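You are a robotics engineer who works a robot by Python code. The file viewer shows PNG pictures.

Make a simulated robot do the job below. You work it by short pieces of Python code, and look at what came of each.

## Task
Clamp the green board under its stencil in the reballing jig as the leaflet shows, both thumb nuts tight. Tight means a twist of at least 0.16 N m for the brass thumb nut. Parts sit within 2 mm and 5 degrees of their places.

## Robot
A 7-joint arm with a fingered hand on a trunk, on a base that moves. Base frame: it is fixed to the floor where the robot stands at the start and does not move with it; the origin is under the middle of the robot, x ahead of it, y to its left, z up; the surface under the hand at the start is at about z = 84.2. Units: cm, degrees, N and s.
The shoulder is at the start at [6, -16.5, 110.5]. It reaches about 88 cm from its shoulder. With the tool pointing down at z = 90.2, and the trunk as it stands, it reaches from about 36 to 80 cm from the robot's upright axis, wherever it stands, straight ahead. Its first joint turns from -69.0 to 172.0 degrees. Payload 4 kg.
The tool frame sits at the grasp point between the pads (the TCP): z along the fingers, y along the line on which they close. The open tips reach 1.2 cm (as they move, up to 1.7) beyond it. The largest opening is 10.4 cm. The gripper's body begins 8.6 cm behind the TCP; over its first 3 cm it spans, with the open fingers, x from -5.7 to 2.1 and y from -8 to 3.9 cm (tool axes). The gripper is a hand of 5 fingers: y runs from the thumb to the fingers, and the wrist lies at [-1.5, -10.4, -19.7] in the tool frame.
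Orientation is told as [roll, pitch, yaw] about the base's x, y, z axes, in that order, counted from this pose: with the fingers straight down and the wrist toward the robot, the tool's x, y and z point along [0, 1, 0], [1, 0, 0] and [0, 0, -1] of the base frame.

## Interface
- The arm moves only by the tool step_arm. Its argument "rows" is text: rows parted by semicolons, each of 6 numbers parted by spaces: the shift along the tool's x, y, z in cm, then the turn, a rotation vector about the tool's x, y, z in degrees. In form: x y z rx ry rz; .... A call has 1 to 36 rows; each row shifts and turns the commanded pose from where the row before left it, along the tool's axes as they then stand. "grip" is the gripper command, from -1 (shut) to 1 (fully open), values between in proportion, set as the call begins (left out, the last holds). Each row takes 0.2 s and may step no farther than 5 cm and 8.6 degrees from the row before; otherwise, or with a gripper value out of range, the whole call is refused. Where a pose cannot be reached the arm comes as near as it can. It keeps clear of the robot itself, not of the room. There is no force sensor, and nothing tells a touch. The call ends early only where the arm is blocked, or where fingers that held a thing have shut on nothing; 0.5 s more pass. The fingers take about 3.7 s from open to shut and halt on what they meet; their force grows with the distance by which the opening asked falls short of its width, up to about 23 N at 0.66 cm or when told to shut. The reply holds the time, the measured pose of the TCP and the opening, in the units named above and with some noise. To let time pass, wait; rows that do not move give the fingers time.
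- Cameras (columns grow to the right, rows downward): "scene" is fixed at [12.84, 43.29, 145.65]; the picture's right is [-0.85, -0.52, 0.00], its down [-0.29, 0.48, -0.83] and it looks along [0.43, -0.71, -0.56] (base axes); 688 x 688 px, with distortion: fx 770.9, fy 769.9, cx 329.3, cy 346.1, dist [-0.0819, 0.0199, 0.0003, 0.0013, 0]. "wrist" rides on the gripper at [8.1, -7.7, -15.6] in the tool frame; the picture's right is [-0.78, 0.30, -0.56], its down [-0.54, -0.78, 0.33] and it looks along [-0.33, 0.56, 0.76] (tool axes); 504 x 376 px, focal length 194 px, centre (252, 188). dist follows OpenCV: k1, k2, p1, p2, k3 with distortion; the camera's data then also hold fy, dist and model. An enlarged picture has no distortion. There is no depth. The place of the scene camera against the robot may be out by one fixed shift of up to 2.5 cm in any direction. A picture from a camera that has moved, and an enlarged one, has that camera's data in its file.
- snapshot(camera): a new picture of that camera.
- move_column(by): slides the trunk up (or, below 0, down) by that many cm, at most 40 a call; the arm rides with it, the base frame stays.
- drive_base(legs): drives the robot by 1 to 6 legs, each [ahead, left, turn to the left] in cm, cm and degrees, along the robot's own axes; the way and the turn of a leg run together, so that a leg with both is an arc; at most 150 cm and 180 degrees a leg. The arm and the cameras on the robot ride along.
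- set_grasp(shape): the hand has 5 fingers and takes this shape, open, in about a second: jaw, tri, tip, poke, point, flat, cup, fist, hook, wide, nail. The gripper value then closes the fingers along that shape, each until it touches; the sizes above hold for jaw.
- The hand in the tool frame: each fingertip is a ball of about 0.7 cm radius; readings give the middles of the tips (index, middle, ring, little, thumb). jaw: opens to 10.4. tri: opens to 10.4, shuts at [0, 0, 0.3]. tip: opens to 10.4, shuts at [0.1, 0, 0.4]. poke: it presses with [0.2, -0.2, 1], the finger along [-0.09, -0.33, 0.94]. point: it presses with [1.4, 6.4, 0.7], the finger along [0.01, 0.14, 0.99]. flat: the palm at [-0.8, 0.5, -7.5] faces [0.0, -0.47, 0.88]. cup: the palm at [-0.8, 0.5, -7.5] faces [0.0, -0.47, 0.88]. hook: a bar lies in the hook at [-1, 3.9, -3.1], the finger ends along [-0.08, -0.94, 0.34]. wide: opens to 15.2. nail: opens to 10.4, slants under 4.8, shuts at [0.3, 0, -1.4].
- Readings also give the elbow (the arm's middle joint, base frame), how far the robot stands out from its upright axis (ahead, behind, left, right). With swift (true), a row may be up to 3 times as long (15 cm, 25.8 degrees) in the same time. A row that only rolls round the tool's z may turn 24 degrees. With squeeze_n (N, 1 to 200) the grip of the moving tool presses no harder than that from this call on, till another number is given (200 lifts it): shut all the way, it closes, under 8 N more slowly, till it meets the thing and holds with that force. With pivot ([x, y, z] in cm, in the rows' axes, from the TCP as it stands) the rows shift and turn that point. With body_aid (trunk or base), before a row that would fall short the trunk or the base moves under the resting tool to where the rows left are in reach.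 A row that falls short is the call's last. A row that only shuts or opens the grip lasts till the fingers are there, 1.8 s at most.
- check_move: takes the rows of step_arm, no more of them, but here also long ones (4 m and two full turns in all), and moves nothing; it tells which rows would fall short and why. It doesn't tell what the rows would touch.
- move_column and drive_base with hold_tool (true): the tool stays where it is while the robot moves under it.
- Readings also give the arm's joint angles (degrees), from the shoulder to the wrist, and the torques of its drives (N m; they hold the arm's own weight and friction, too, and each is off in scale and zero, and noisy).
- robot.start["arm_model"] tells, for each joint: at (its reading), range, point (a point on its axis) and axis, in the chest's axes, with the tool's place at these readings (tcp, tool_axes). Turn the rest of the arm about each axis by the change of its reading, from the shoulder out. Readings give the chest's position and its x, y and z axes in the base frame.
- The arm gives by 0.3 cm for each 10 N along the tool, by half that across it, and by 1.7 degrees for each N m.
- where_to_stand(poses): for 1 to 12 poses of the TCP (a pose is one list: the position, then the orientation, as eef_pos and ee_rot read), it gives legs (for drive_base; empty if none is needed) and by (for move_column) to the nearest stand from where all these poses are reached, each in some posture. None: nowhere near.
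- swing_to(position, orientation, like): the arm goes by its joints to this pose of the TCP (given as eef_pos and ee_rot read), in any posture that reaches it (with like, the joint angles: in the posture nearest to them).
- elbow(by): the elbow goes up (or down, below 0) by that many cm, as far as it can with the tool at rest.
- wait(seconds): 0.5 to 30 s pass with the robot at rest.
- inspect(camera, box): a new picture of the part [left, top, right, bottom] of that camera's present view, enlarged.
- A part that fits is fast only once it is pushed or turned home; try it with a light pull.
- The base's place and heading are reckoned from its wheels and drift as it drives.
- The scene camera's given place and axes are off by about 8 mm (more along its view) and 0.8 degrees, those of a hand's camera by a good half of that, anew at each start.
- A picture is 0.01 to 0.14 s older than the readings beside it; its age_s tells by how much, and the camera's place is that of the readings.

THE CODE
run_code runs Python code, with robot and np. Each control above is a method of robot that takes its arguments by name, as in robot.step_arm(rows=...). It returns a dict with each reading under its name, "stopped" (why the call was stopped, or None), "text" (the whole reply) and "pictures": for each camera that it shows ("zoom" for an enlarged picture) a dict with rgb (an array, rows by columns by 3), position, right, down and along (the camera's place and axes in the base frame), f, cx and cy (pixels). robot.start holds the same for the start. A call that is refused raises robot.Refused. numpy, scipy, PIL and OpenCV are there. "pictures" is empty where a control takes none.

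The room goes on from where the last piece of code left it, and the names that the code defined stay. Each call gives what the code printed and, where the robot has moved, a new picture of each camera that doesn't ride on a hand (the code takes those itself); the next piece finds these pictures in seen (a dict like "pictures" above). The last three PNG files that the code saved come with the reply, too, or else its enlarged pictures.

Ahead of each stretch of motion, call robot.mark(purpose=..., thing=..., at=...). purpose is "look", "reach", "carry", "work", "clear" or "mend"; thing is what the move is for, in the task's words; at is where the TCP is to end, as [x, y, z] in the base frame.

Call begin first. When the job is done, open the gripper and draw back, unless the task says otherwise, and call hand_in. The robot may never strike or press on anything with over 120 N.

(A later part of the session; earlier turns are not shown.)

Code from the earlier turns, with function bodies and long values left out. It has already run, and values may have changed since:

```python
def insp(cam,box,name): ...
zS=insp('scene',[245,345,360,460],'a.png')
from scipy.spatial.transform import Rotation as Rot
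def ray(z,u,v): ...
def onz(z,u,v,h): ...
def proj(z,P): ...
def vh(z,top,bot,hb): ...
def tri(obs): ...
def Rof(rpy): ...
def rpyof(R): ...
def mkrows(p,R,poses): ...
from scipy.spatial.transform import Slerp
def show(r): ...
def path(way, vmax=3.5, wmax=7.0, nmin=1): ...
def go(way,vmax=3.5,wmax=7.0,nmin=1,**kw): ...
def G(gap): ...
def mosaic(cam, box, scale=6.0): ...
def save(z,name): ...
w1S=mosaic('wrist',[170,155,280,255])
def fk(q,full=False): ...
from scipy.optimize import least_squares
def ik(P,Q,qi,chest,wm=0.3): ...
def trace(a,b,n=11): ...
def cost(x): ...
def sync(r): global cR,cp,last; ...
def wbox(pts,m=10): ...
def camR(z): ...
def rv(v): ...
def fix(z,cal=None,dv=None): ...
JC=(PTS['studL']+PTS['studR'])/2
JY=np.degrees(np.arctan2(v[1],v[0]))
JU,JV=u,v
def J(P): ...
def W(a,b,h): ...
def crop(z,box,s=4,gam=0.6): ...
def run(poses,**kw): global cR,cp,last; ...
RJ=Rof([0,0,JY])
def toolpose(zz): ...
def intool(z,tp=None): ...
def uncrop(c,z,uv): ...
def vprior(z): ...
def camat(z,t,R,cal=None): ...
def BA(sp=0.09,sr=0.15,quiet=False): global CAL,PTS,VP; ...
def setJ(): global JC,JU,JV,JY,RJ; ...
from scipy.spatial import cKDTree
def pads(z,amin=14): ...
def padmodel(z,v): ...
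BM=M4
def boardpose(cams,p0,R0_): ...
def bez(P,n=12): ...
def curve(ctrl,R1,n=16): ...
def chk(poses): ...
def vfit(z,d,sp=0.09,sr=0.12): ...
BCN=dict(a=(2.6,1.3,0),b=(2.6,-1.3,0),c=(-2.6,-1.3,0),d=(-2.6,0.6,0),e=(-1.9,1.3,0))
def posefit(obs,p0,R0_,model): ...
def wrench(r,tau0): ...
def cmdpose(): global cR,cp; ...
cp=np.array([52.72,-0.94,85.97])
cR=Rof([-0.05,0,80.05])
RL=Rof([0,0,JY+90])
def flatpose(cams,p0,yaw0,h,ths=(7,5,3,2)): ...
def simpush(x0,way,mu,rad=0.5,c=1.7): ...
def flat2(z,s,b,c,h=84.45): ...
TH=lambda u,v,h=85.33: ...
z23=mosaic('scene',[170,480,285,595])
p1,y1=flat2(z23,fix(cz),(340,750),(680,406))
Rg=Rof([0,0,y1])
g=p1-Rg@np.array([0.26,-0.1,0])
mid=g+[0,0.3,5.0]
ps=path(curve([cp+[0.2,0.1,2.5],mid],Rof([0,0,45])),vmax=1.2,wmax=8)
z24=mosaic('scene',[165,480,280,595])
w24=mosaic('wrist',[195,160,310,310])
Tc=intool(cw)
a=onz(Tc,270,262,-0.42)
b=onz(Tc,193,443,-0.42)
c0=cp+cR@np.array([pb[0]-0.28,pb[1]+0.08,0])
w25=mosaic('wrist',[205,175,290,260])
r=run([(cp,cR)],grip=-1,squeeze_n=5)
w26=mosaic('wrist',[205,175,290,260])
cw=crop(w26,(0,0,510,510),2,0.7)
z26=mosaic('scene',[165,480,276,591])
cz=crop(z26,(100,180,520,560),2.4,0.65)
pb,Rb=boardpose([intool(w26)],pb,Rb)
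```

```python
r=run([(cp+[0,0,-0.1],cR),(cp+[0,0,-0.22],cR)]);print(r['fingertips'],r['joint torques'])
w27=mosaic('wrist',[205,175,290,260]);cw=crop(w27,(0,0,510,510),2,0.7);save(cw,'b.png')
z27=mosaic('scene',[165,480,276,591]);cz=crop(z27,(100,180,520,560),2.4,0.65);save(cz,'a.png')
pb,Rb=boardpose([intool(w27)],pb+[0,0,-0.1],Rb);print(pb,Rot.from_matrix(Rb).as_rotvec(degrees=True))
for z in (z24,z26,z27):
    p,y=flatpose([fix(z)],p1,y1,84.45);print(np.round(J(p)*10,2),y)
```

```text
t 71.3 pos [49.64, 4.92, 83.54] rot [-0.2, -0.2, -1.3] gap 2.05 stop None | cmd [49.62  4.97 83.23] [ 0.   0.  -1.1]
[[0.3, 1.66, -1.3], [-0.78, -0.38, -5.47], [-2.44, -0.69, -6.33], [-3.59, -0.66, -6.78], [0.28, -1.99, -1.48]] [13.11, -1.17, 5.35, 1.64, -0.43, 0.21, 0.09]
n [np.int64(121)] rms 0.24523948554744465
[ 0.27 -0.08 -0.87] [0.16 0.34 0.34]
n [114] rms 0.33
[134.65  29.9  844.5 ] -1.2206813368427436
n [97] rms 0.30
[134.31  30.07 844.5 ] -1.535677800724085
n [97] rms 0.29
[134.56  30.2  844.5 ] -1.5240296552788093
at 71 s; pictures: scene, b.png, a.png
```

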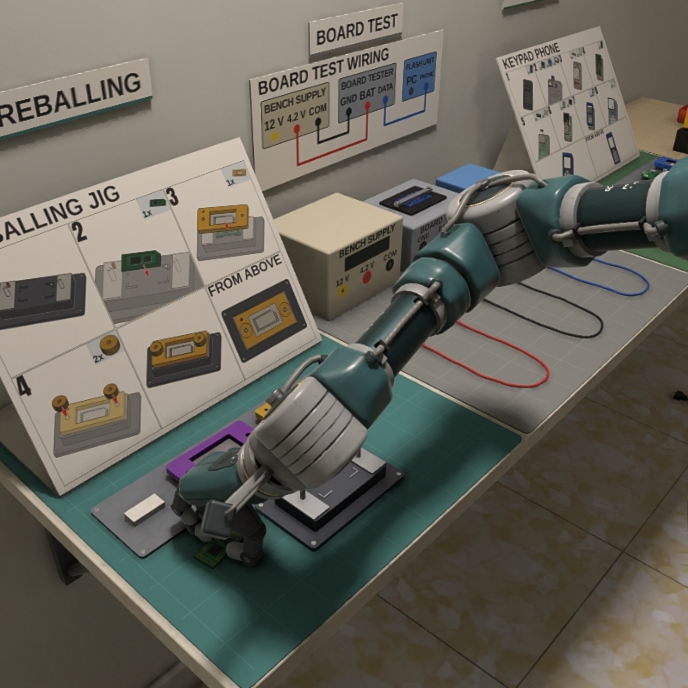

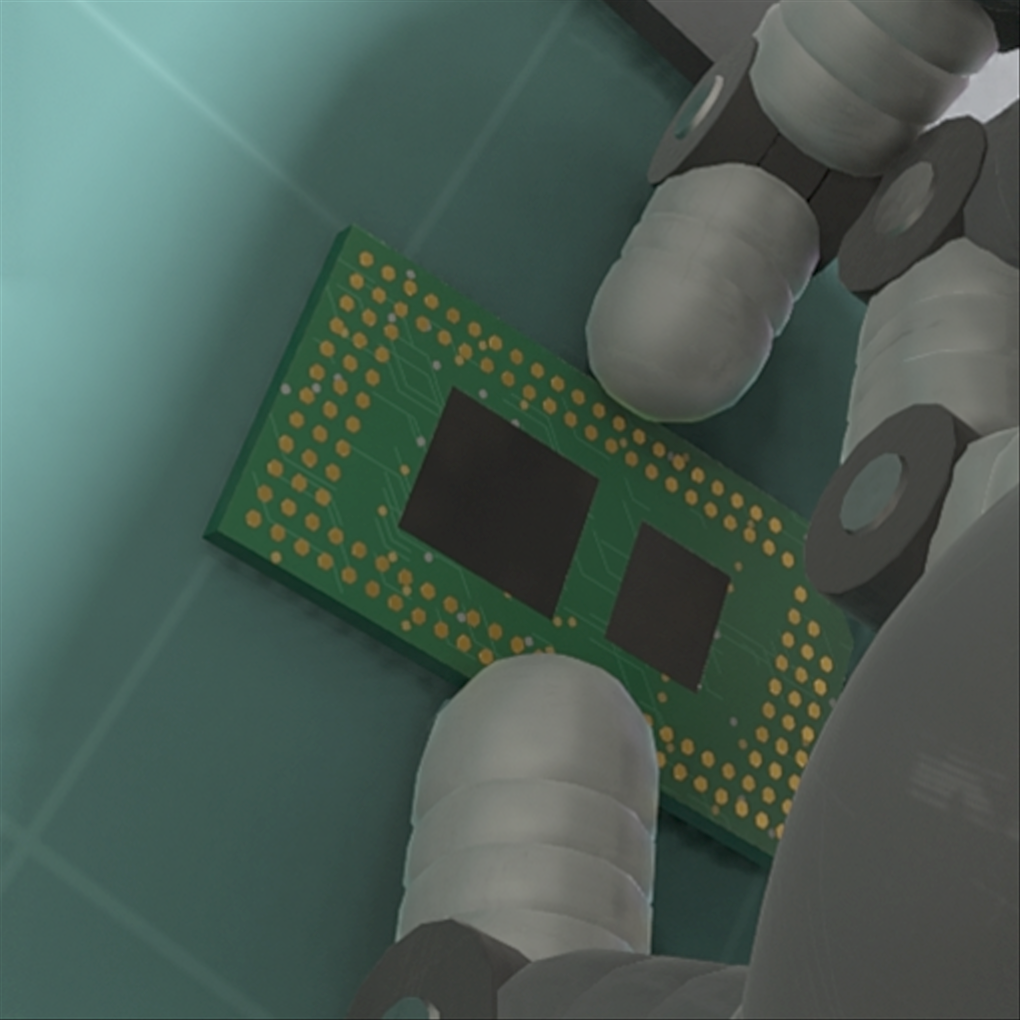

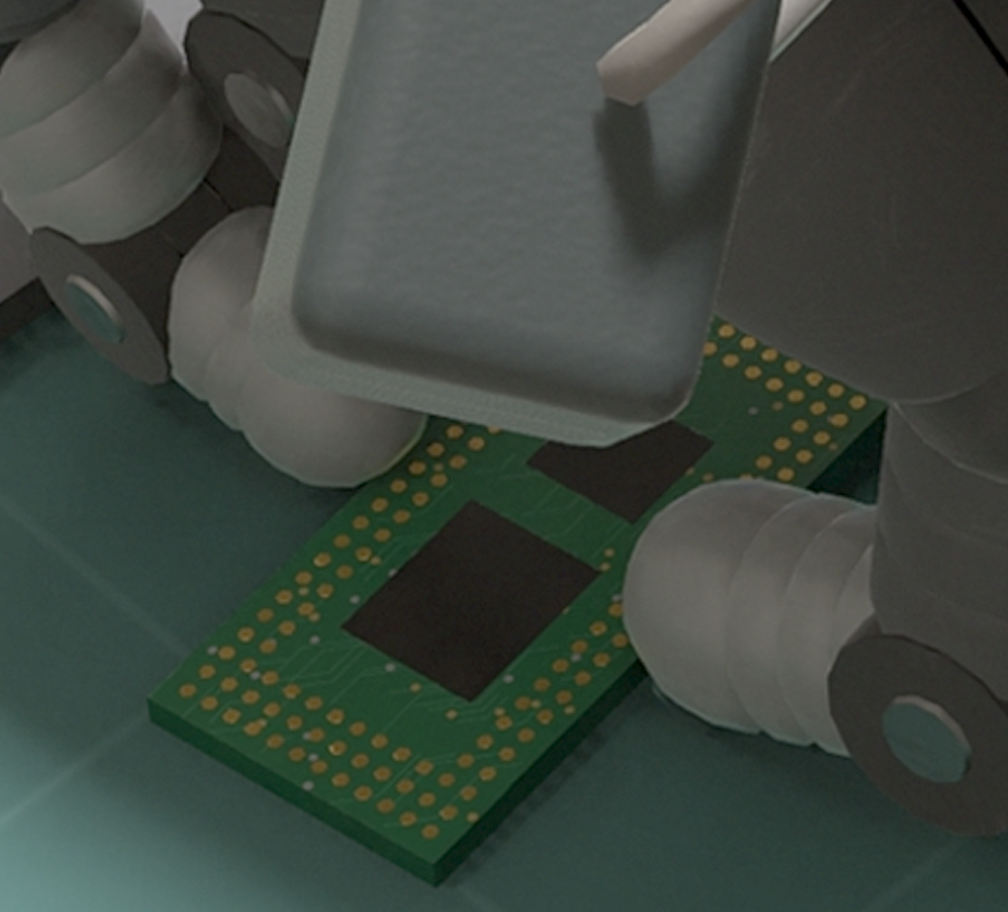

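```python
robot.mark(purpose='carry',thing='green board',at=[float(JC[0]),float(JC[1]),85.8])
def held():
    global pb,Rb
    z=robot.inspect(camera='wrist',box=[207,189,291,252])['pictures']['zoom'];z['cam']='wrist'
    pb,Rb=boardpose([intool(z)],pb,Rb);print('board in tool (mm)',pb*10,Rot.from_matrix(Rb).as_rotvec(degrees=True));return z
r=run([(cp+[0,0,0.35],cR),(cp+[0,0,0.85],cR)],squeeze_n=2.5);print(r['fingertips'])
z=held()
r=robot.wait(seconds=0.7);last=r;show(r);print(r['fingertips'])
z=held();save(crop(z,(0,0,504,376),2,0.7),'a.png')
```

```text
t 72.2 pos [49.65, 5.03, 84.17] rot [-0.2, -0.1, -1.3] gap 2.04 stop None | cmd [49.62  4.97 84.08] [ 0.   0.  -1.1]
[[0.31, 1.66, -1.43], [-0.93, -0.32, -5.33], [-2.52, -0.64, -6.15], [-3.59, -0.66, -6.78], [0.19, -2.0, -1.34]]
n [np.int64(71)] rms 0.6738750210484604
board in tool (mm) [  3.86  -1.65 -11.45] [2.47 0.92 0.29]
t 72.9 pos [49.67, 5.04, 84.17] rot [-0.2, -0.1, -1.3] gap 2.04 stop None | cmd [49.62  4.97 84.08] [ 0.   0.  -1.1]
[[0.39, 1.74, -1.38], [-0.96, -0.35, -5.3], [-2.55, -0.59, -6.11], [-3.67, -0.78, -6.69], [0.19, -2.0, -1.34]]
n [np.int64(71)] rms 0.6509414770350125
board in tool (mm) [  3.69  -1.58 -11.44] [2.65 0.72 0.93]
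at 73 s; pictures: scene, a.png
```

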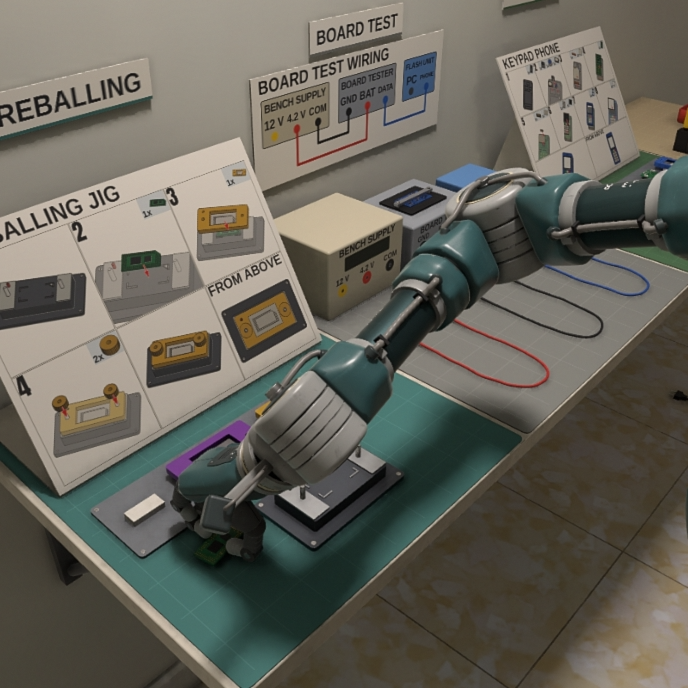

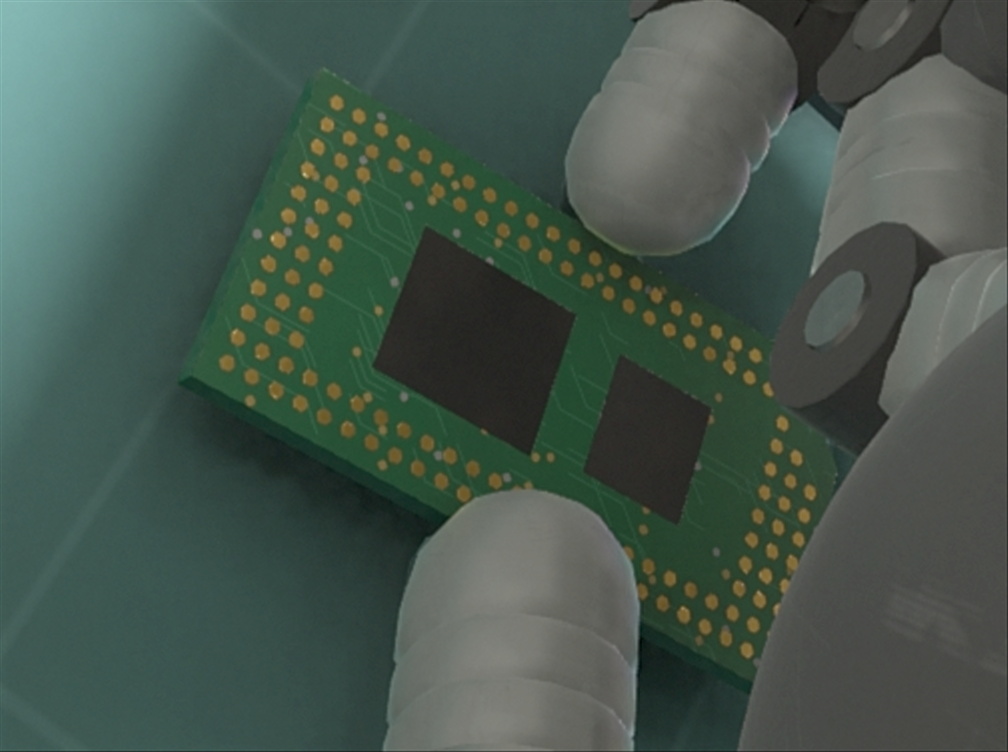

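```python
def boardfit(c,p0,R0_,ntry=40):
    dd=pads(c,14);tr=cKDTree(dd);rng=np.random.default_rng(1);best=None
    for k in range(ntry):
        x=np.r_[rng.normal(0,.05,3),rng.normal(0,1,3)*[2,6,2]]*(k>0)
        for th in (7,5,4,3,2,1.5):
            d,i=tr.query(proj(c,p0+x[:3]+BM@(R0_@rv(x[3:])).T));m=d<th
            if m.sum()<6: break
            s=least_squares(lambda x:(proj(c,p0+x[:3]+BM[m]@(R0_@rv(x[3:])).T)-dd[i][m]).ravel(),x,method='lm');x=s.x
        sc=m.sum()
        if best is None or sc>best[0]: best=(sc,x,np.sqrt((s.fun**2).mean()))
        if sc>105 and best[2]<0.4: break
    print('n',best[0],'rms %.2f'%best[2]);x=best[1];return p0+x[:3],R0_@rv(x[3:])
pb,Rb=boardfit(intool(z),np.array([0.27,-0.1,-0.85]),rv([0,6,0]));print(pb*10,Rot.from_matrix(Rb).as_rotvec(degrees=True))
def held():
    global pb,Rb
    z=robot.inspect(camera='wrist',box=[207,189,291,252])['pictures']['zoom'];z['cam']='wrist'
    pb,Rb=boardfit(intool(z),pb,Rb);print('board in tool (mm)',pb*10,Rot.from_matrix(Rb).as_rotvec(degrees=True));return z
z2=held();save(crop(z2,(0,0,504,376),2,0.7),'a.png')
z28=mosaic('scene',[165,480,276,591]);cz=crop(z28,(100,180,520,560),2.4,0.65);save(cz,'b.png')
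```

```text
n 119 rms 0.25
[ 2.22 -0.94 -8.37] [-0.17 -1.89 -0.42]
n 119 rms 0.24
board in tool (mm) [ 2.22 -0.93 -8.36] [-0.17 -1.9  -0.42]
at 73 s; pictures: a.png, b.png
```

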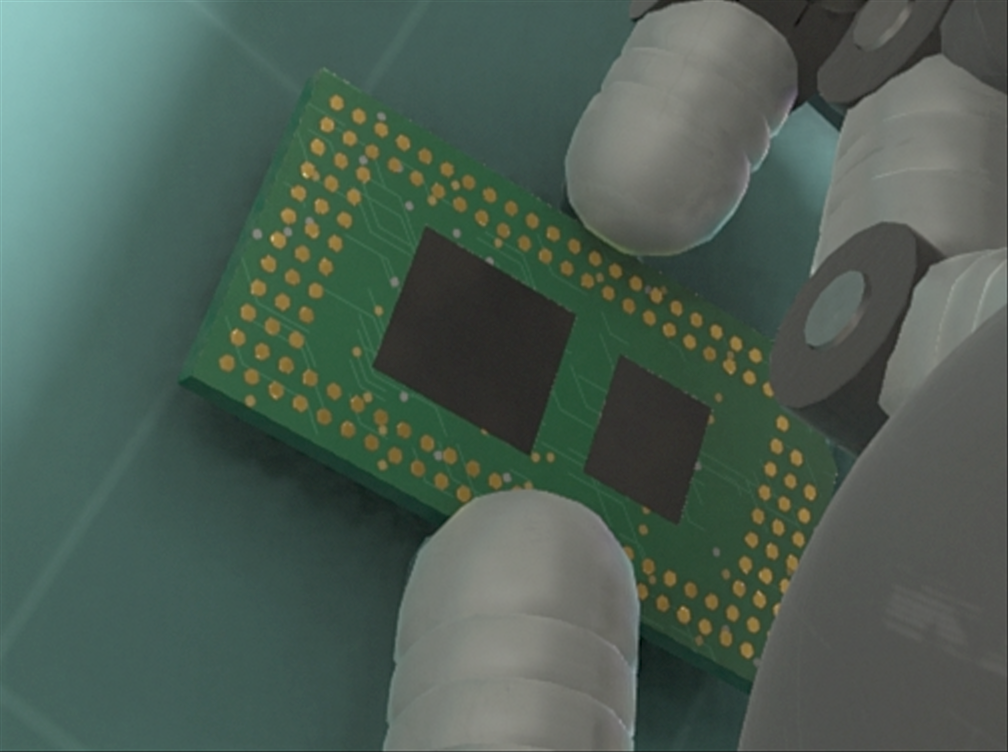

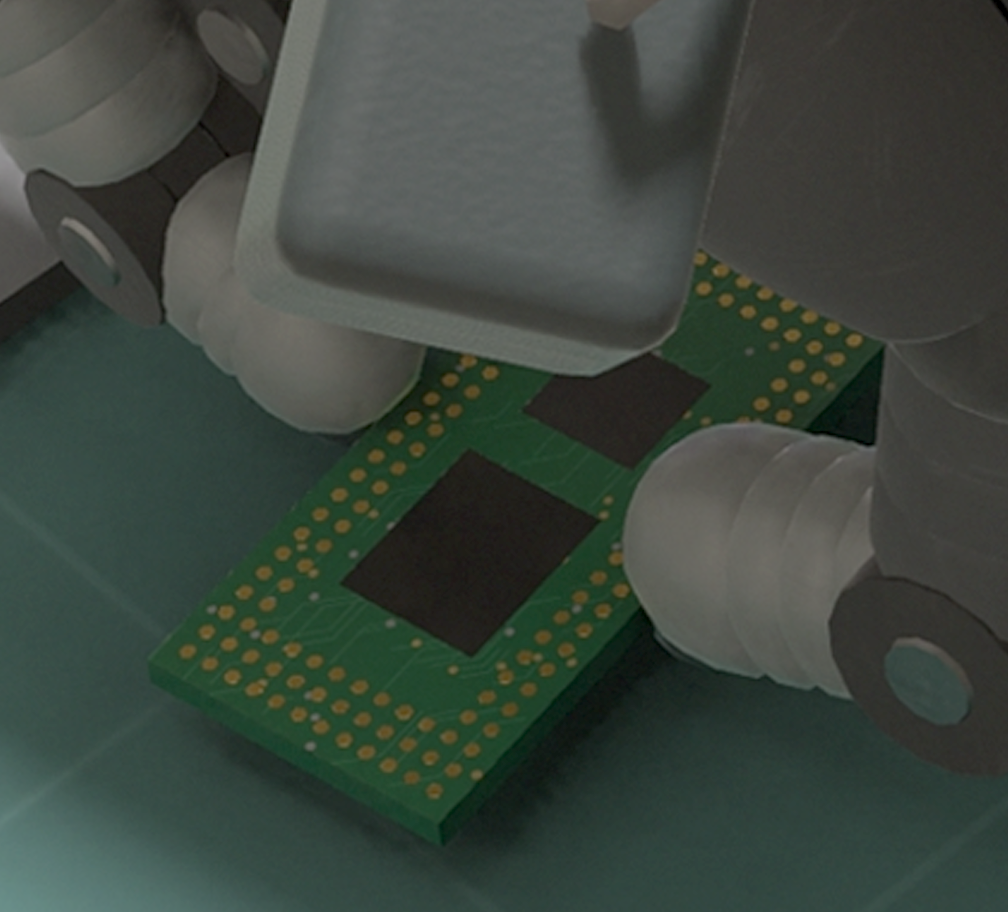

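```python
c0=cp.copy()
r=run([(c0-JU*a-JV*0.3*a+[0,0,h],cR) for a,h in ((0.3,0.2),(1.0,0.5))]);print(r['fingertips'])
z2=held()
```

```text
t 73.6 pos [49.18, 4.07, 84.7] rot [-0.2, -0.1, -1.3] gap 2.04 stop None | cmd [49.14  4.04 84.58] [ 0.   0.  -1.1]
[[0.39, 1.74, -1.38], [-0.96, -0.35, -5.3], [-2.55, -0.59, -6.11], [-3.67, -0.78, -6.69], [0.19, -2.0, -1.34]]
n 119 rms 0.25
board in tool (mm) [ 2.22 -0.94 -8.37] [-0.16 -1.92 -0.42]
at 74 s; pictures: scene, 395_zoom.png
```

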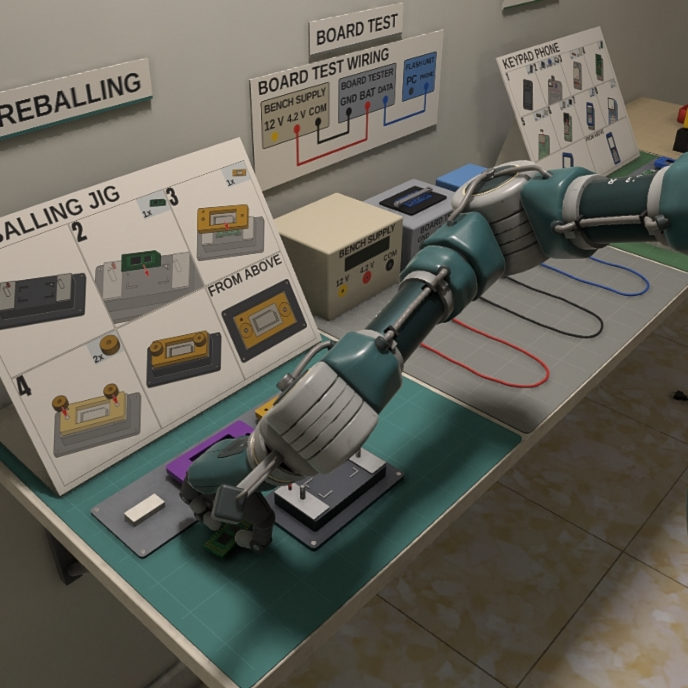

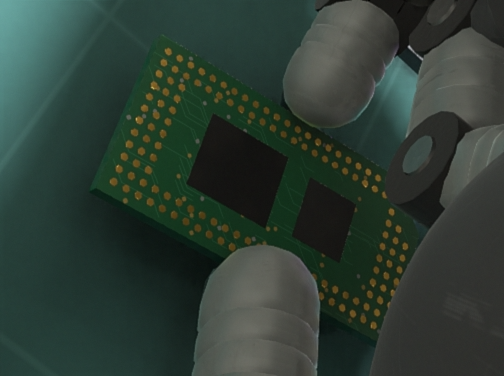

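```python
Rt=RJ@Rb.T;g=W(0,0,87.0)-Rt@pb+[-0.03,-0.06,-0.05];ju,jv,jz=J(g);u0,v0,z0=J(cp)
wp=[(u0-0.05,v0,z0+0.4),(u0-0.2,v0-0.05,z0+1.1),(u0-0.45,v0-0.1,z0+1.9),(u0-0.9,v0-0.2,z0+2.7),(u0-1.6,v0-0.35,z0+3.4),(9.6,2.2,88.45),(8.4,1.9,88.7),(7.1,1.6,88.8),(5.8,1.3,88.8),(4.5,1.0,88.8),(3.2,0.7,88.75),(2.0,0.45,88.65),(1.0,0.3,88.4),(0.3,0.2,87.95),(ju+0.15,jv,87.3),(ju+0.02,jv,86.7),(ju,jv,jz+0.2),(ju,jv,jz)]
sl=Slerp([0,1],Rot.from_matrix([cR,Rt]))
ps=[(W(*w),sl(min(1,(i+1)/14)).as_matrix()) for i,w in enumerate(wp)]
if chk(ps):
    r=run(ps);print(r['fingertips'],r['joint angles'])
    z2=held()
w29=mosaic('wrist',[165,140,305,290]);cw=crop(w29,(0,0,840,900),1.3,0.7);save(cw,'a.png')
z29=mosaic('scene',[268,430,379,541]);cz=crop(z29,(0,0,666,666),1.5,0.65);save(cz,'b.png')
```

```text
every row is in reach
t 77.6 pos [44.26, -7.61, 86.11] rot [1.6, 0.2, -10.8] gap 2.04 stop None | cmd [44.18 -7.63 86.11] [  1.92   0.17 -10.9 ]
[[0.39, 1.74, -1.38], [-0.96, -0.35, -5.3], [-2.55, -0.59, -6.11], [-3.67, -0.78, -6.69], [0.19, -2.0, -1.34]] [63.9, 43.3, -99.0, 124.5, 21.4, -84.5, 102.3]
n 120 rms 0.24
board in tool (mm) [ 2.19 -0.89 -8.3 ] [-0.11 -2.14 -0.43]
at 78 s; pictures: scene, a.png, b.png
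```

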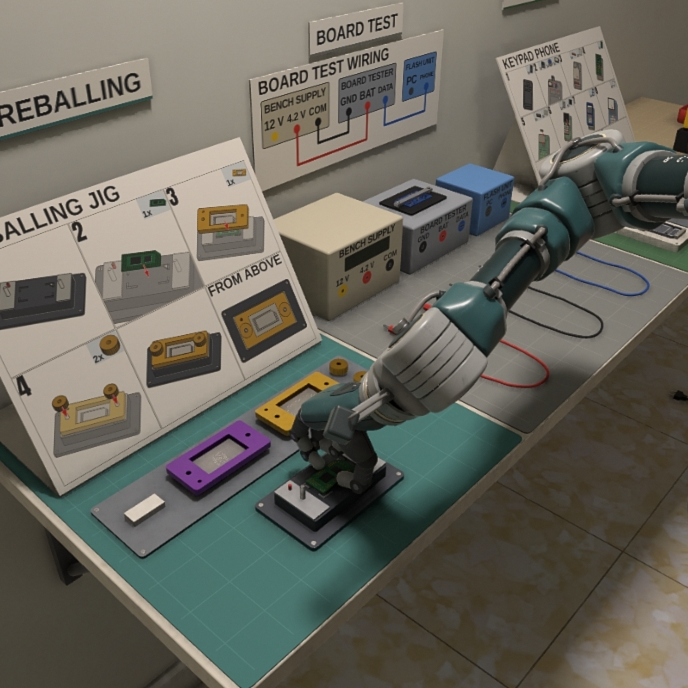

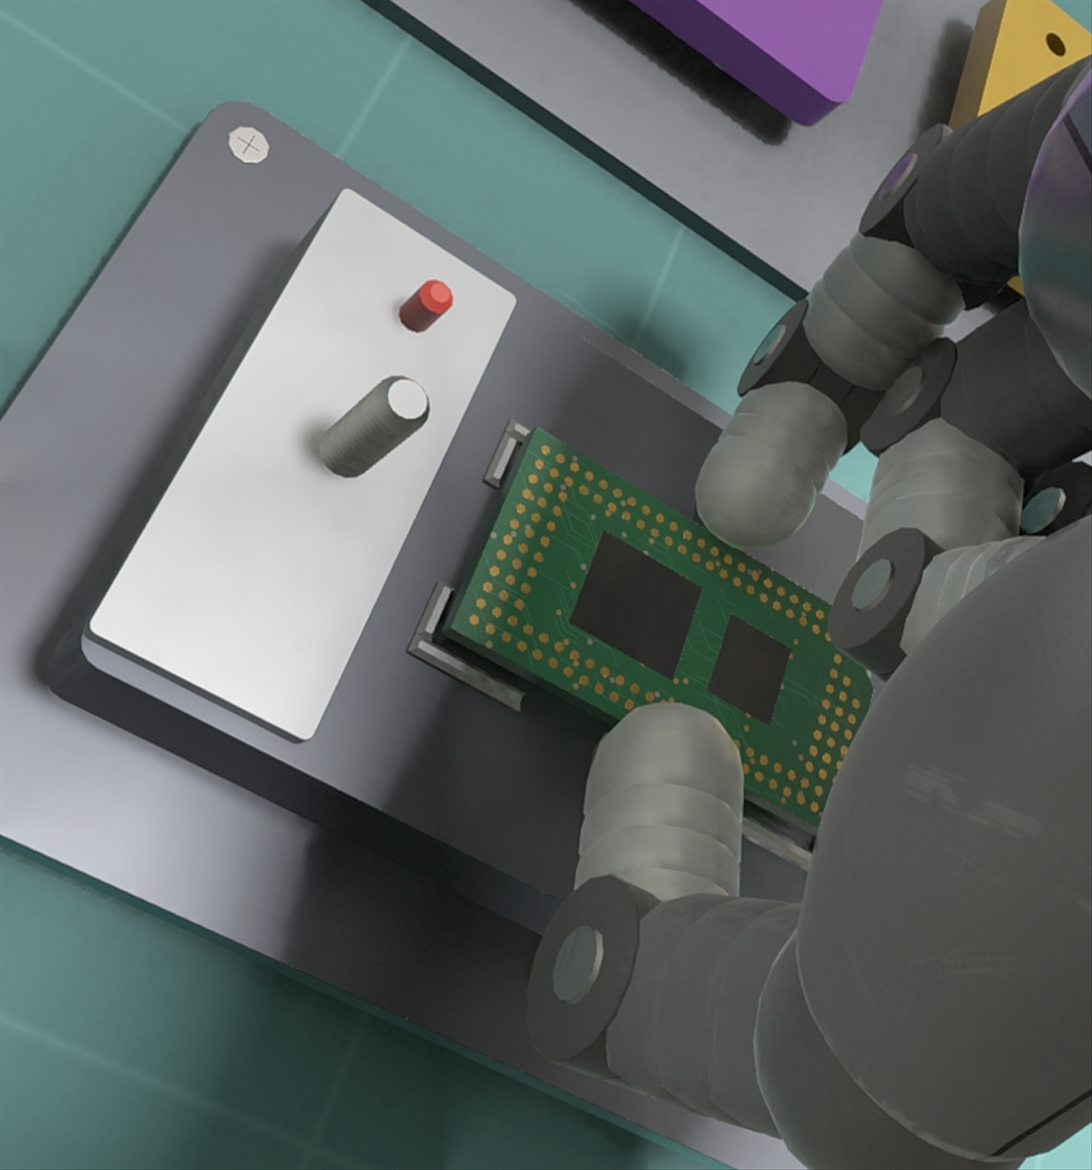

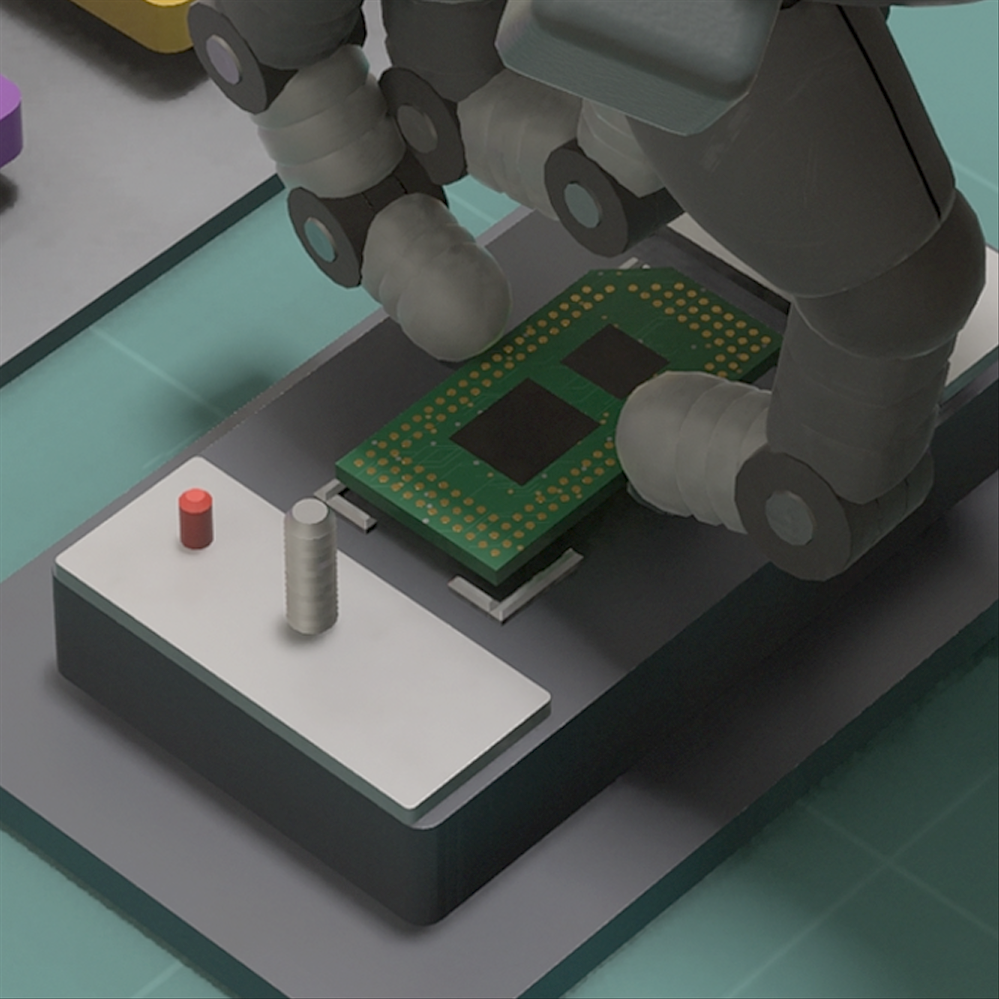

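```python
PTS['wA']=W(2.72,0.705,86.51);PTS['wB']=W(2.73,-0.725,86.51);PTS['wC']=W(1.435,-1.445,86.51)
t,R=vfit(cw,dict(js2=(249,144),studL=(407,400),pin=(439,294),hl=(1056,44)))
print('tool',t,rpyof(R),'board',J(t+R@pb)*10,Rot.from_matrix(RJ.T@R@Rb).as_rotvec(degrees=True))
print({n:proj(camat(cw,t,R),PTS[n]) for n in('wA','wB','wC')})
s29=fix(z29);print(proj(fix(cz),PTS['studL']),proj(fix(cz),PTS['pin']))
p2,R2=boardpose([s29,camat(w29,t,R)],t+R@pb,R@Rb);print(J(p2)*10,Rot.from_matrix(RJ.T@R2).as_rotvec(degrees=True))
p3,y3=flatpose([s29],p2,JY,(t+R@pb)[2]);print(J(p3)*10,y3-JY)
```

```text
vfit [-0.19  0.2  -0.29  2.56  1.58 -3.17] res [-5.2 -4.3  3.2  2.5  0.8 -6.6  0.  11.8]
tool [44.05 -7.41 85.77] [  3.65   2.25 -13.88] board [  1.11  -1.38 866.15] [2.08 1.58 3.01]
{'wA': array([508.31, 471.97]), 'wB': array([464.13, 585.24]), 'wC': array([546.72, 695.47])}
[309.12 511.68] [194.64 497.54]
n [np.int64(0), np.int64(120)] rms 0.2426065746660782
[  1.14  -1.41 866.21] [2.01 1.63 3.  ]
n [23] rms 0.73
[  1.33  -0.85 866.15] 0.31919860008720846
at 78 s; pictures: none, as the robot has not moved
```

```python
t,R=vfit(cw,dict(js2=(249,144),studL=(407,400),pin=(439,294),hp=(1056,44)))
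print('tool',t,rpyof(R),'board',J(t+R@pb)*10,Rot.from_matrix(RJ.T@R@Rb).as_rotvec(degrees=True))
print({n:proj(camat(cw,t,R),PTS[n]) for n in('wA','wB','wC')})
p2,R2=boardpose([s29,camat(w29,t,R)],t+R@pb,R@Rb);print(J(p2)*10,Rot.from_matrix(RJ.T@R2).as_rotvec(degrees=True))
p3,y3=flatpose([s29],p2,JY,(t+R@pb)[2]);print(J(p3)*10,y3-JY)
```

```text
vfit [ 0.01  0.07  0.08 -0.02  0.03 -0.  ] res [-0.3  0.2  0.5 -0.3 -0.4  0.2  0.3  0. ]
tool [44.25 -7.54 86.14] [  1.45   0.19 -10.76] board [  0.49   0.45 869.73] [ 0.07 -0.68 -0.15]
{'wA': array([494.1 , 481.24]), 'wB': array([445.32, 589.26]), 'wC': array([520.95, 703.56])}
n [np.int64(119), np.int64(120)] rms 0.48100589848606123
[  0.99  -0.16 870.94] [ 0.1  -0.12 -0.38]
n [119] rms 0.38
[  0.     0.71 869.73] 0.4037167125159087
at 78 s; pictures: none, as the robot has not moved
```

```python
c0=cp-JU*0.04-JV*0.05
r=run([(c0+[0,0,-0.1],cR),(c0+[0,0,-0.25],cR),(c0+[0,0,-0.43],cR)]);print(r['fingertips'],r['joint torques'])
z2=held()
w30=mosaic('wrist',[165,140,305,290]);cw=crop(w30,(0,0,840,900),1.3,0.7);save(cw,'a.png')
z30=mosaic('scene',[268,430,379,541]);cz=crop(z30,(150,100,600,480),2.2,0.65);save(cz,'b.png')
p3,y3=flatpose([fix(z30)],JC,JY,86.63);print(J(p3)*10,y3-JY)
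```

```text
t 78.4 pos [44.2, -7.59, 85.79] rot [1.6, 0.0, -10.8] gap 2.03 stop None | cmd [44.12 -7.66 85.68] [  1.92   0.17 -10.9 ]
[[0.34, 1.75, -1.44], [-0.96, -0.35, -5.3], [-2.55, -0.59, -6.11], [-3.67, -0.78, -6.69], [0.19, -2.0, -1.34]] [12.01, 1.51, 5.7, 2.63, -0.7, -0.1, 0.05]
n 122 rms 0.23
board in tool (mm) [ 2.19 -0.89 -8.49] [-0.08 -1.53 -0.3 ]
n [119] rms 0.32
[ -0.46  -0.16 866.3 ] 0.049265377953972234
at 78 s; pictures: scene, a.png, b.png
```

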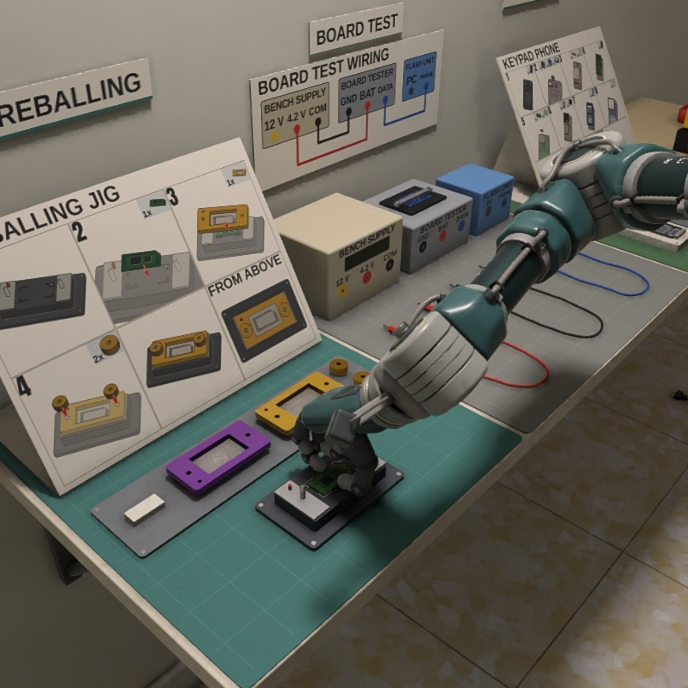

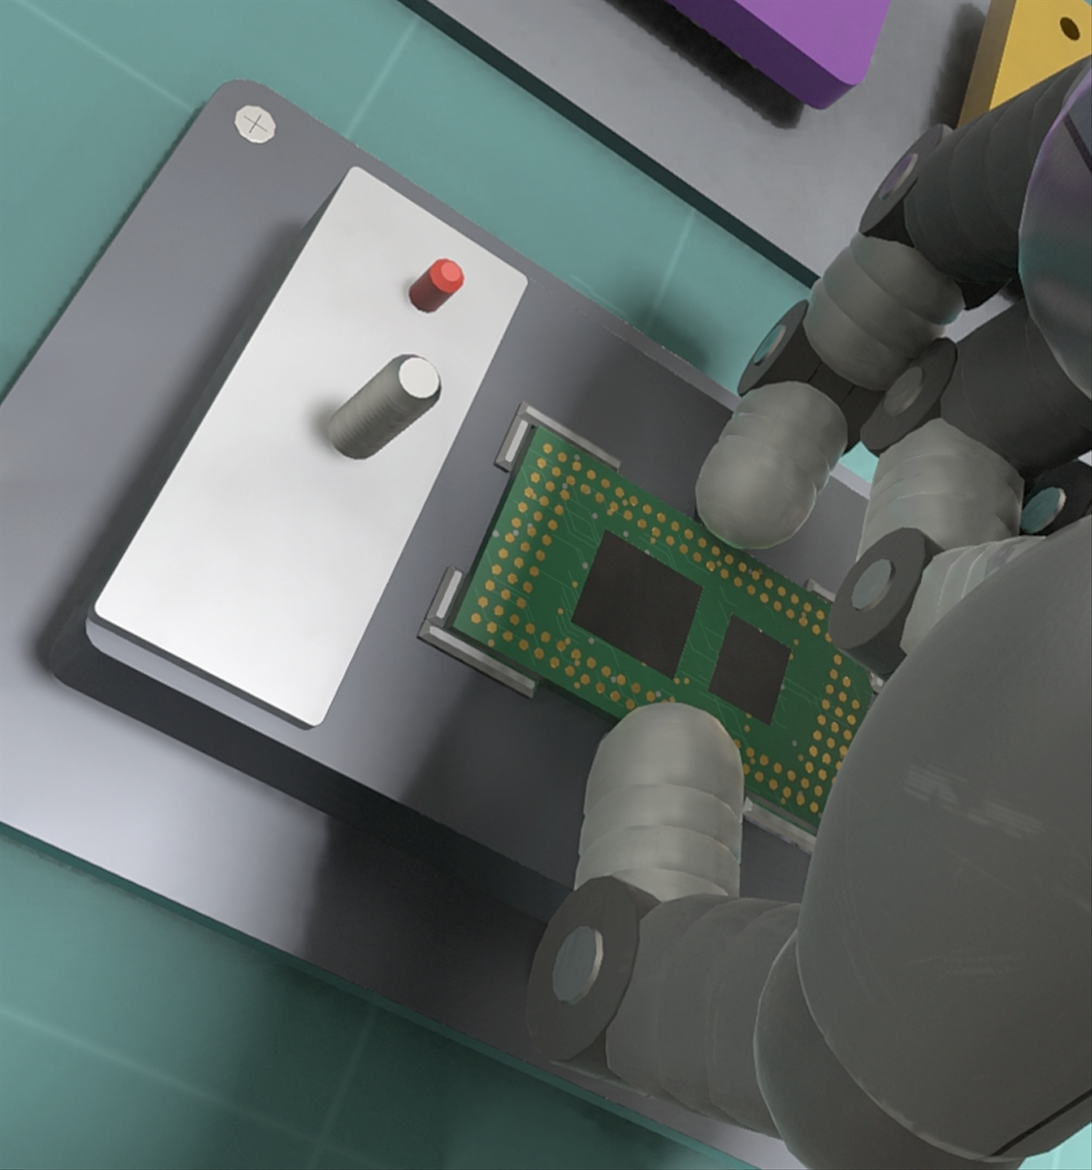

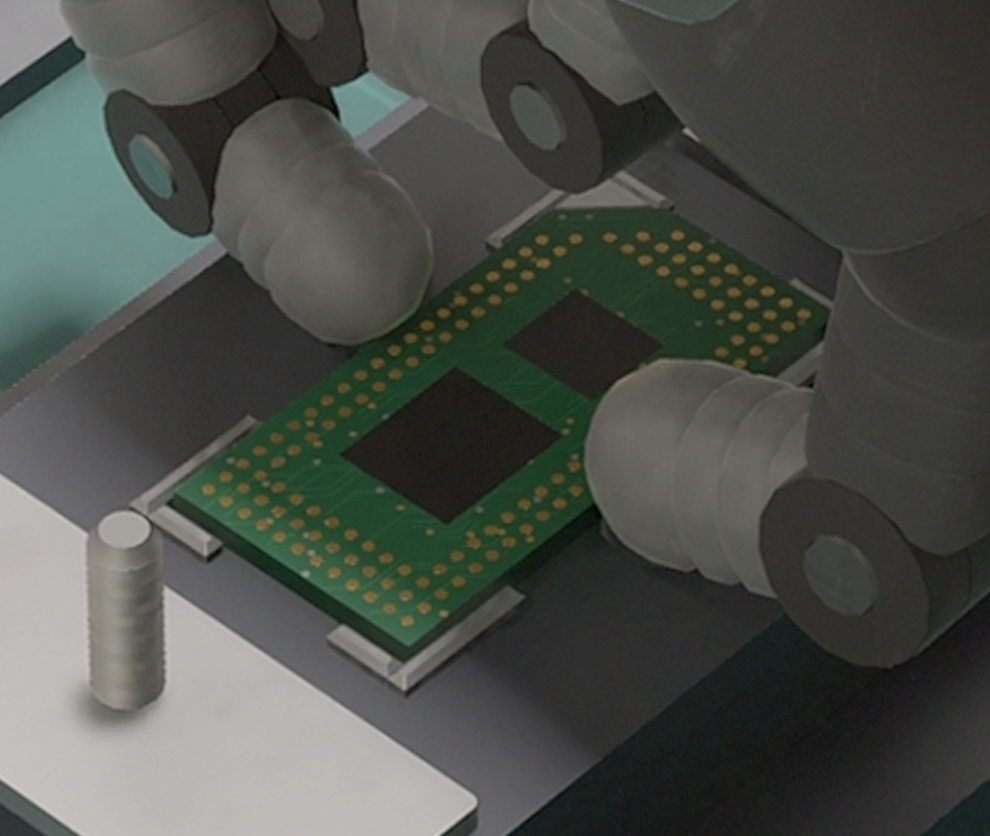

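```python
robot.mark(purpose='clear',thing='green board',at=W(-2,2.5,90.8).tolist())
c0=cp.copy()
r=run([(c0,cR),(c0+[0,0,0.3],cR),(c0+[0,0,1.1],cR),(c0+[0.05,-0.05,2.3],cR),(W(-0.7,0.8,89.3),RJ),(W(-1.5,1.8,90.3),RJ),(W(-2,2.5,90.8),RJ)],grip=G(3.2))
SC=(PTS['hl']+PTS['hr'])/2;e=PTS['hl']-PTS['hr'];SY=np.degrees(np.arctan2(e[1],e[0]))-90;RS=Rof([0,0,SY]);print(SC,SY)
robot.mark(purpose='reach',thing='stencil (yellow frame)',at=[float(SC[0]),float(SC[1]),86.2])
r=robot.set_grasp(shape='tri');last=r;print(r['fingertips'])
z31=mosaic('scene',[268,430,379,541]);cz=crop(z31,(150,100,600,480),2.2,0.65);save(cz,'b.png')
p3,y3=flatpose([fix(z31)],JC,JY,86.63);print(J(p3)*10,y3-JY)
```

```text
t 81.1 pos [46.23, -9.74, 90.81] rot [-0.3, -0.1, -10.7] gap 3.21 stop None | cmd [46.25 -9.79 90.8 ] [  0.     0.   -10.48]
[ 54.67 -17.41  86.21] -9.711687395513366
[[0.8, 5.78, 0.32], [-0.98, 5.46, 0.36], [-2.48, -0.65, -5.57], [-3.57, -0.77, -6.16], [0.12, -5.83, 0.19]]
n [134] rms 0.27
[ -0.04  -0.24 866.3 ] 0.023997163733870508
at 82 s; pictures: scene, b.png
```

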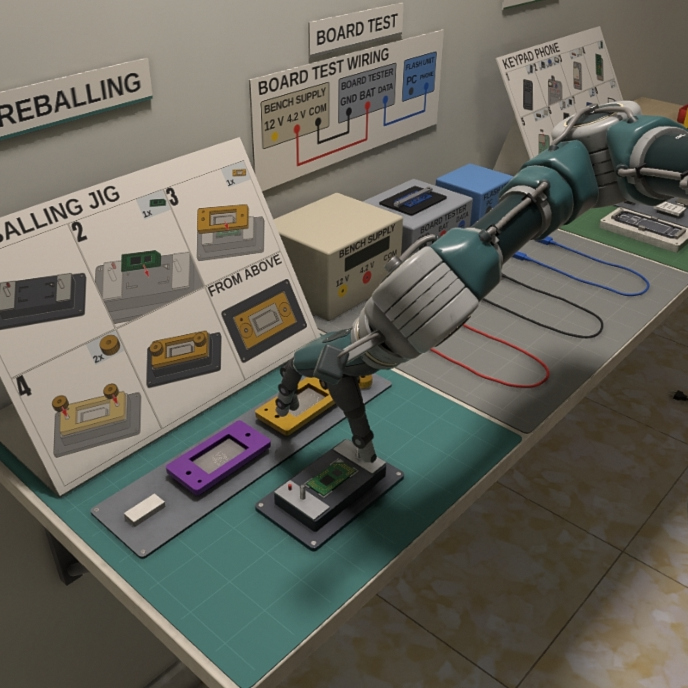

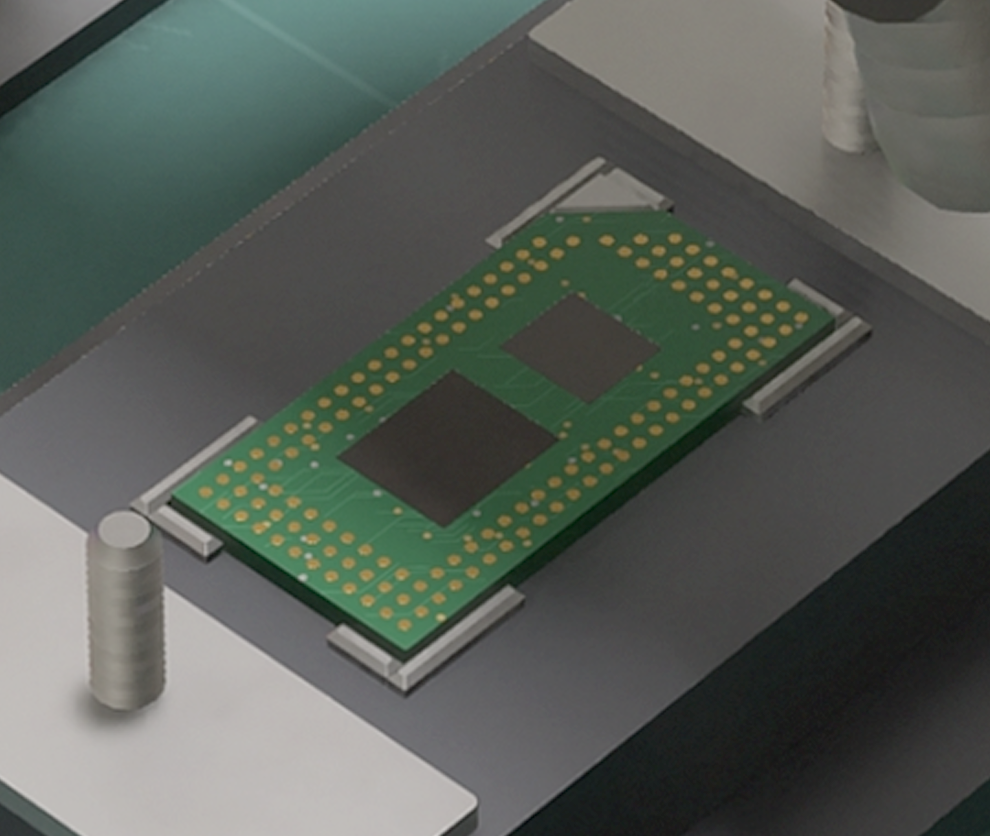

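```python
fS=fix(zS);f1S=camat(w1S,*VP['v1'])
S=lambda P:RS.T@(P-SC)
print('edges',[S(onz(fS,*uv,86.21)) for uv in [(70,386),(418,162),(261,506),(611,268)]],'window',[S(onz(fS,*uv,86.21)) for uv in [(181,357),(381,227),(505,295),(306,430)]],[S(onz(f1S,*uv,86.21)) for uv in [(217,148),(373,261),(325,352),(159,238)]])
g=SC.copy();g[2]=86.12
ps=path(curve([cp+[4,-3.6,0.3],g+[0,0,5.5],g+[0,0,4],g],RS),vmax=1.8)
print(np.array([J(p) for p,_ in ps]))
if chk(ps):
    r=run(ps,grip=G(7.4),squeeze_n=10);print(r['fingertips'],r['joint angles'],r['joint torques'])
w32=mosaic('wrist',[150,130,300,320]);cw=crop(w32,(0,0,900,1140),1,0.8);save(cw,'a.png')
z32=mosaic('scene',[245,345,360,460]);cz=crop(z32,(0,0,690,690),1.4,0.7);save(cz,'b.png')
```

```text
edges [array([ 5.18,  2.77, -0.  ]), array([-5.24,  2.79, -0.  ]), array([ 5.26, -2.76, -0.  ]), array([-5.18, -2.82, -0.  ])] window [array([ 3.  ,  1.76, -0.  ]), array([-2.98,  1.77, -0.  ]), array([-3.  , -1.78, -0.  ]), array([ 2.98, -1.78, -0.  ])] [array([ 2.98,  1.73, -0.  ]), array([-2.97,  1.75, -0.  ]), array([-2.99, -1.76, -0.  ]), array([ 2.9 , -1.77, -0.  ])]
[[-2.34  3.05 90.84]
 [-2.83  3.85 90.89]
 [-3.45  4.87 90.96]
 [-4.2   6.07 91.02]
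 [-5.02  7.4  91.05]
 [-5.88  8.8  91.  ]
 [-6.73 10.18 90.75]
 [-7.47 11.37 90.07]
 [-7.84 11.98 88.88]
 [-7.94 12.14 87.7 ]
 [-7.96 12.16 86.77]
 [-7.96 12.17 86.12]]
every row is in reach
t 85.2 pos [54.7, -17.48, 86.22] rot [-0.1, 0.3, -9.7] gap 7.51 stop None | cmd [ 54.67 -17.41  86.12] [ 0.    0.   -9.71]
[[0.86, 4.39, 0.38], [-0.9, 4.45, 0.34], [-2.59, -0.72, -5.5], [-3.66, -0.77, -6.09], [-0.03, -4.42, 0.31]] [69.1, 51.9, -96.4, 107.8, 31.1, -64.0, 84.2] [14.38, 2.14, 6.82, 1.58, -0.85, 0.06, 0.13]
at 85 s; pictures: scene, a.png, b.png
```

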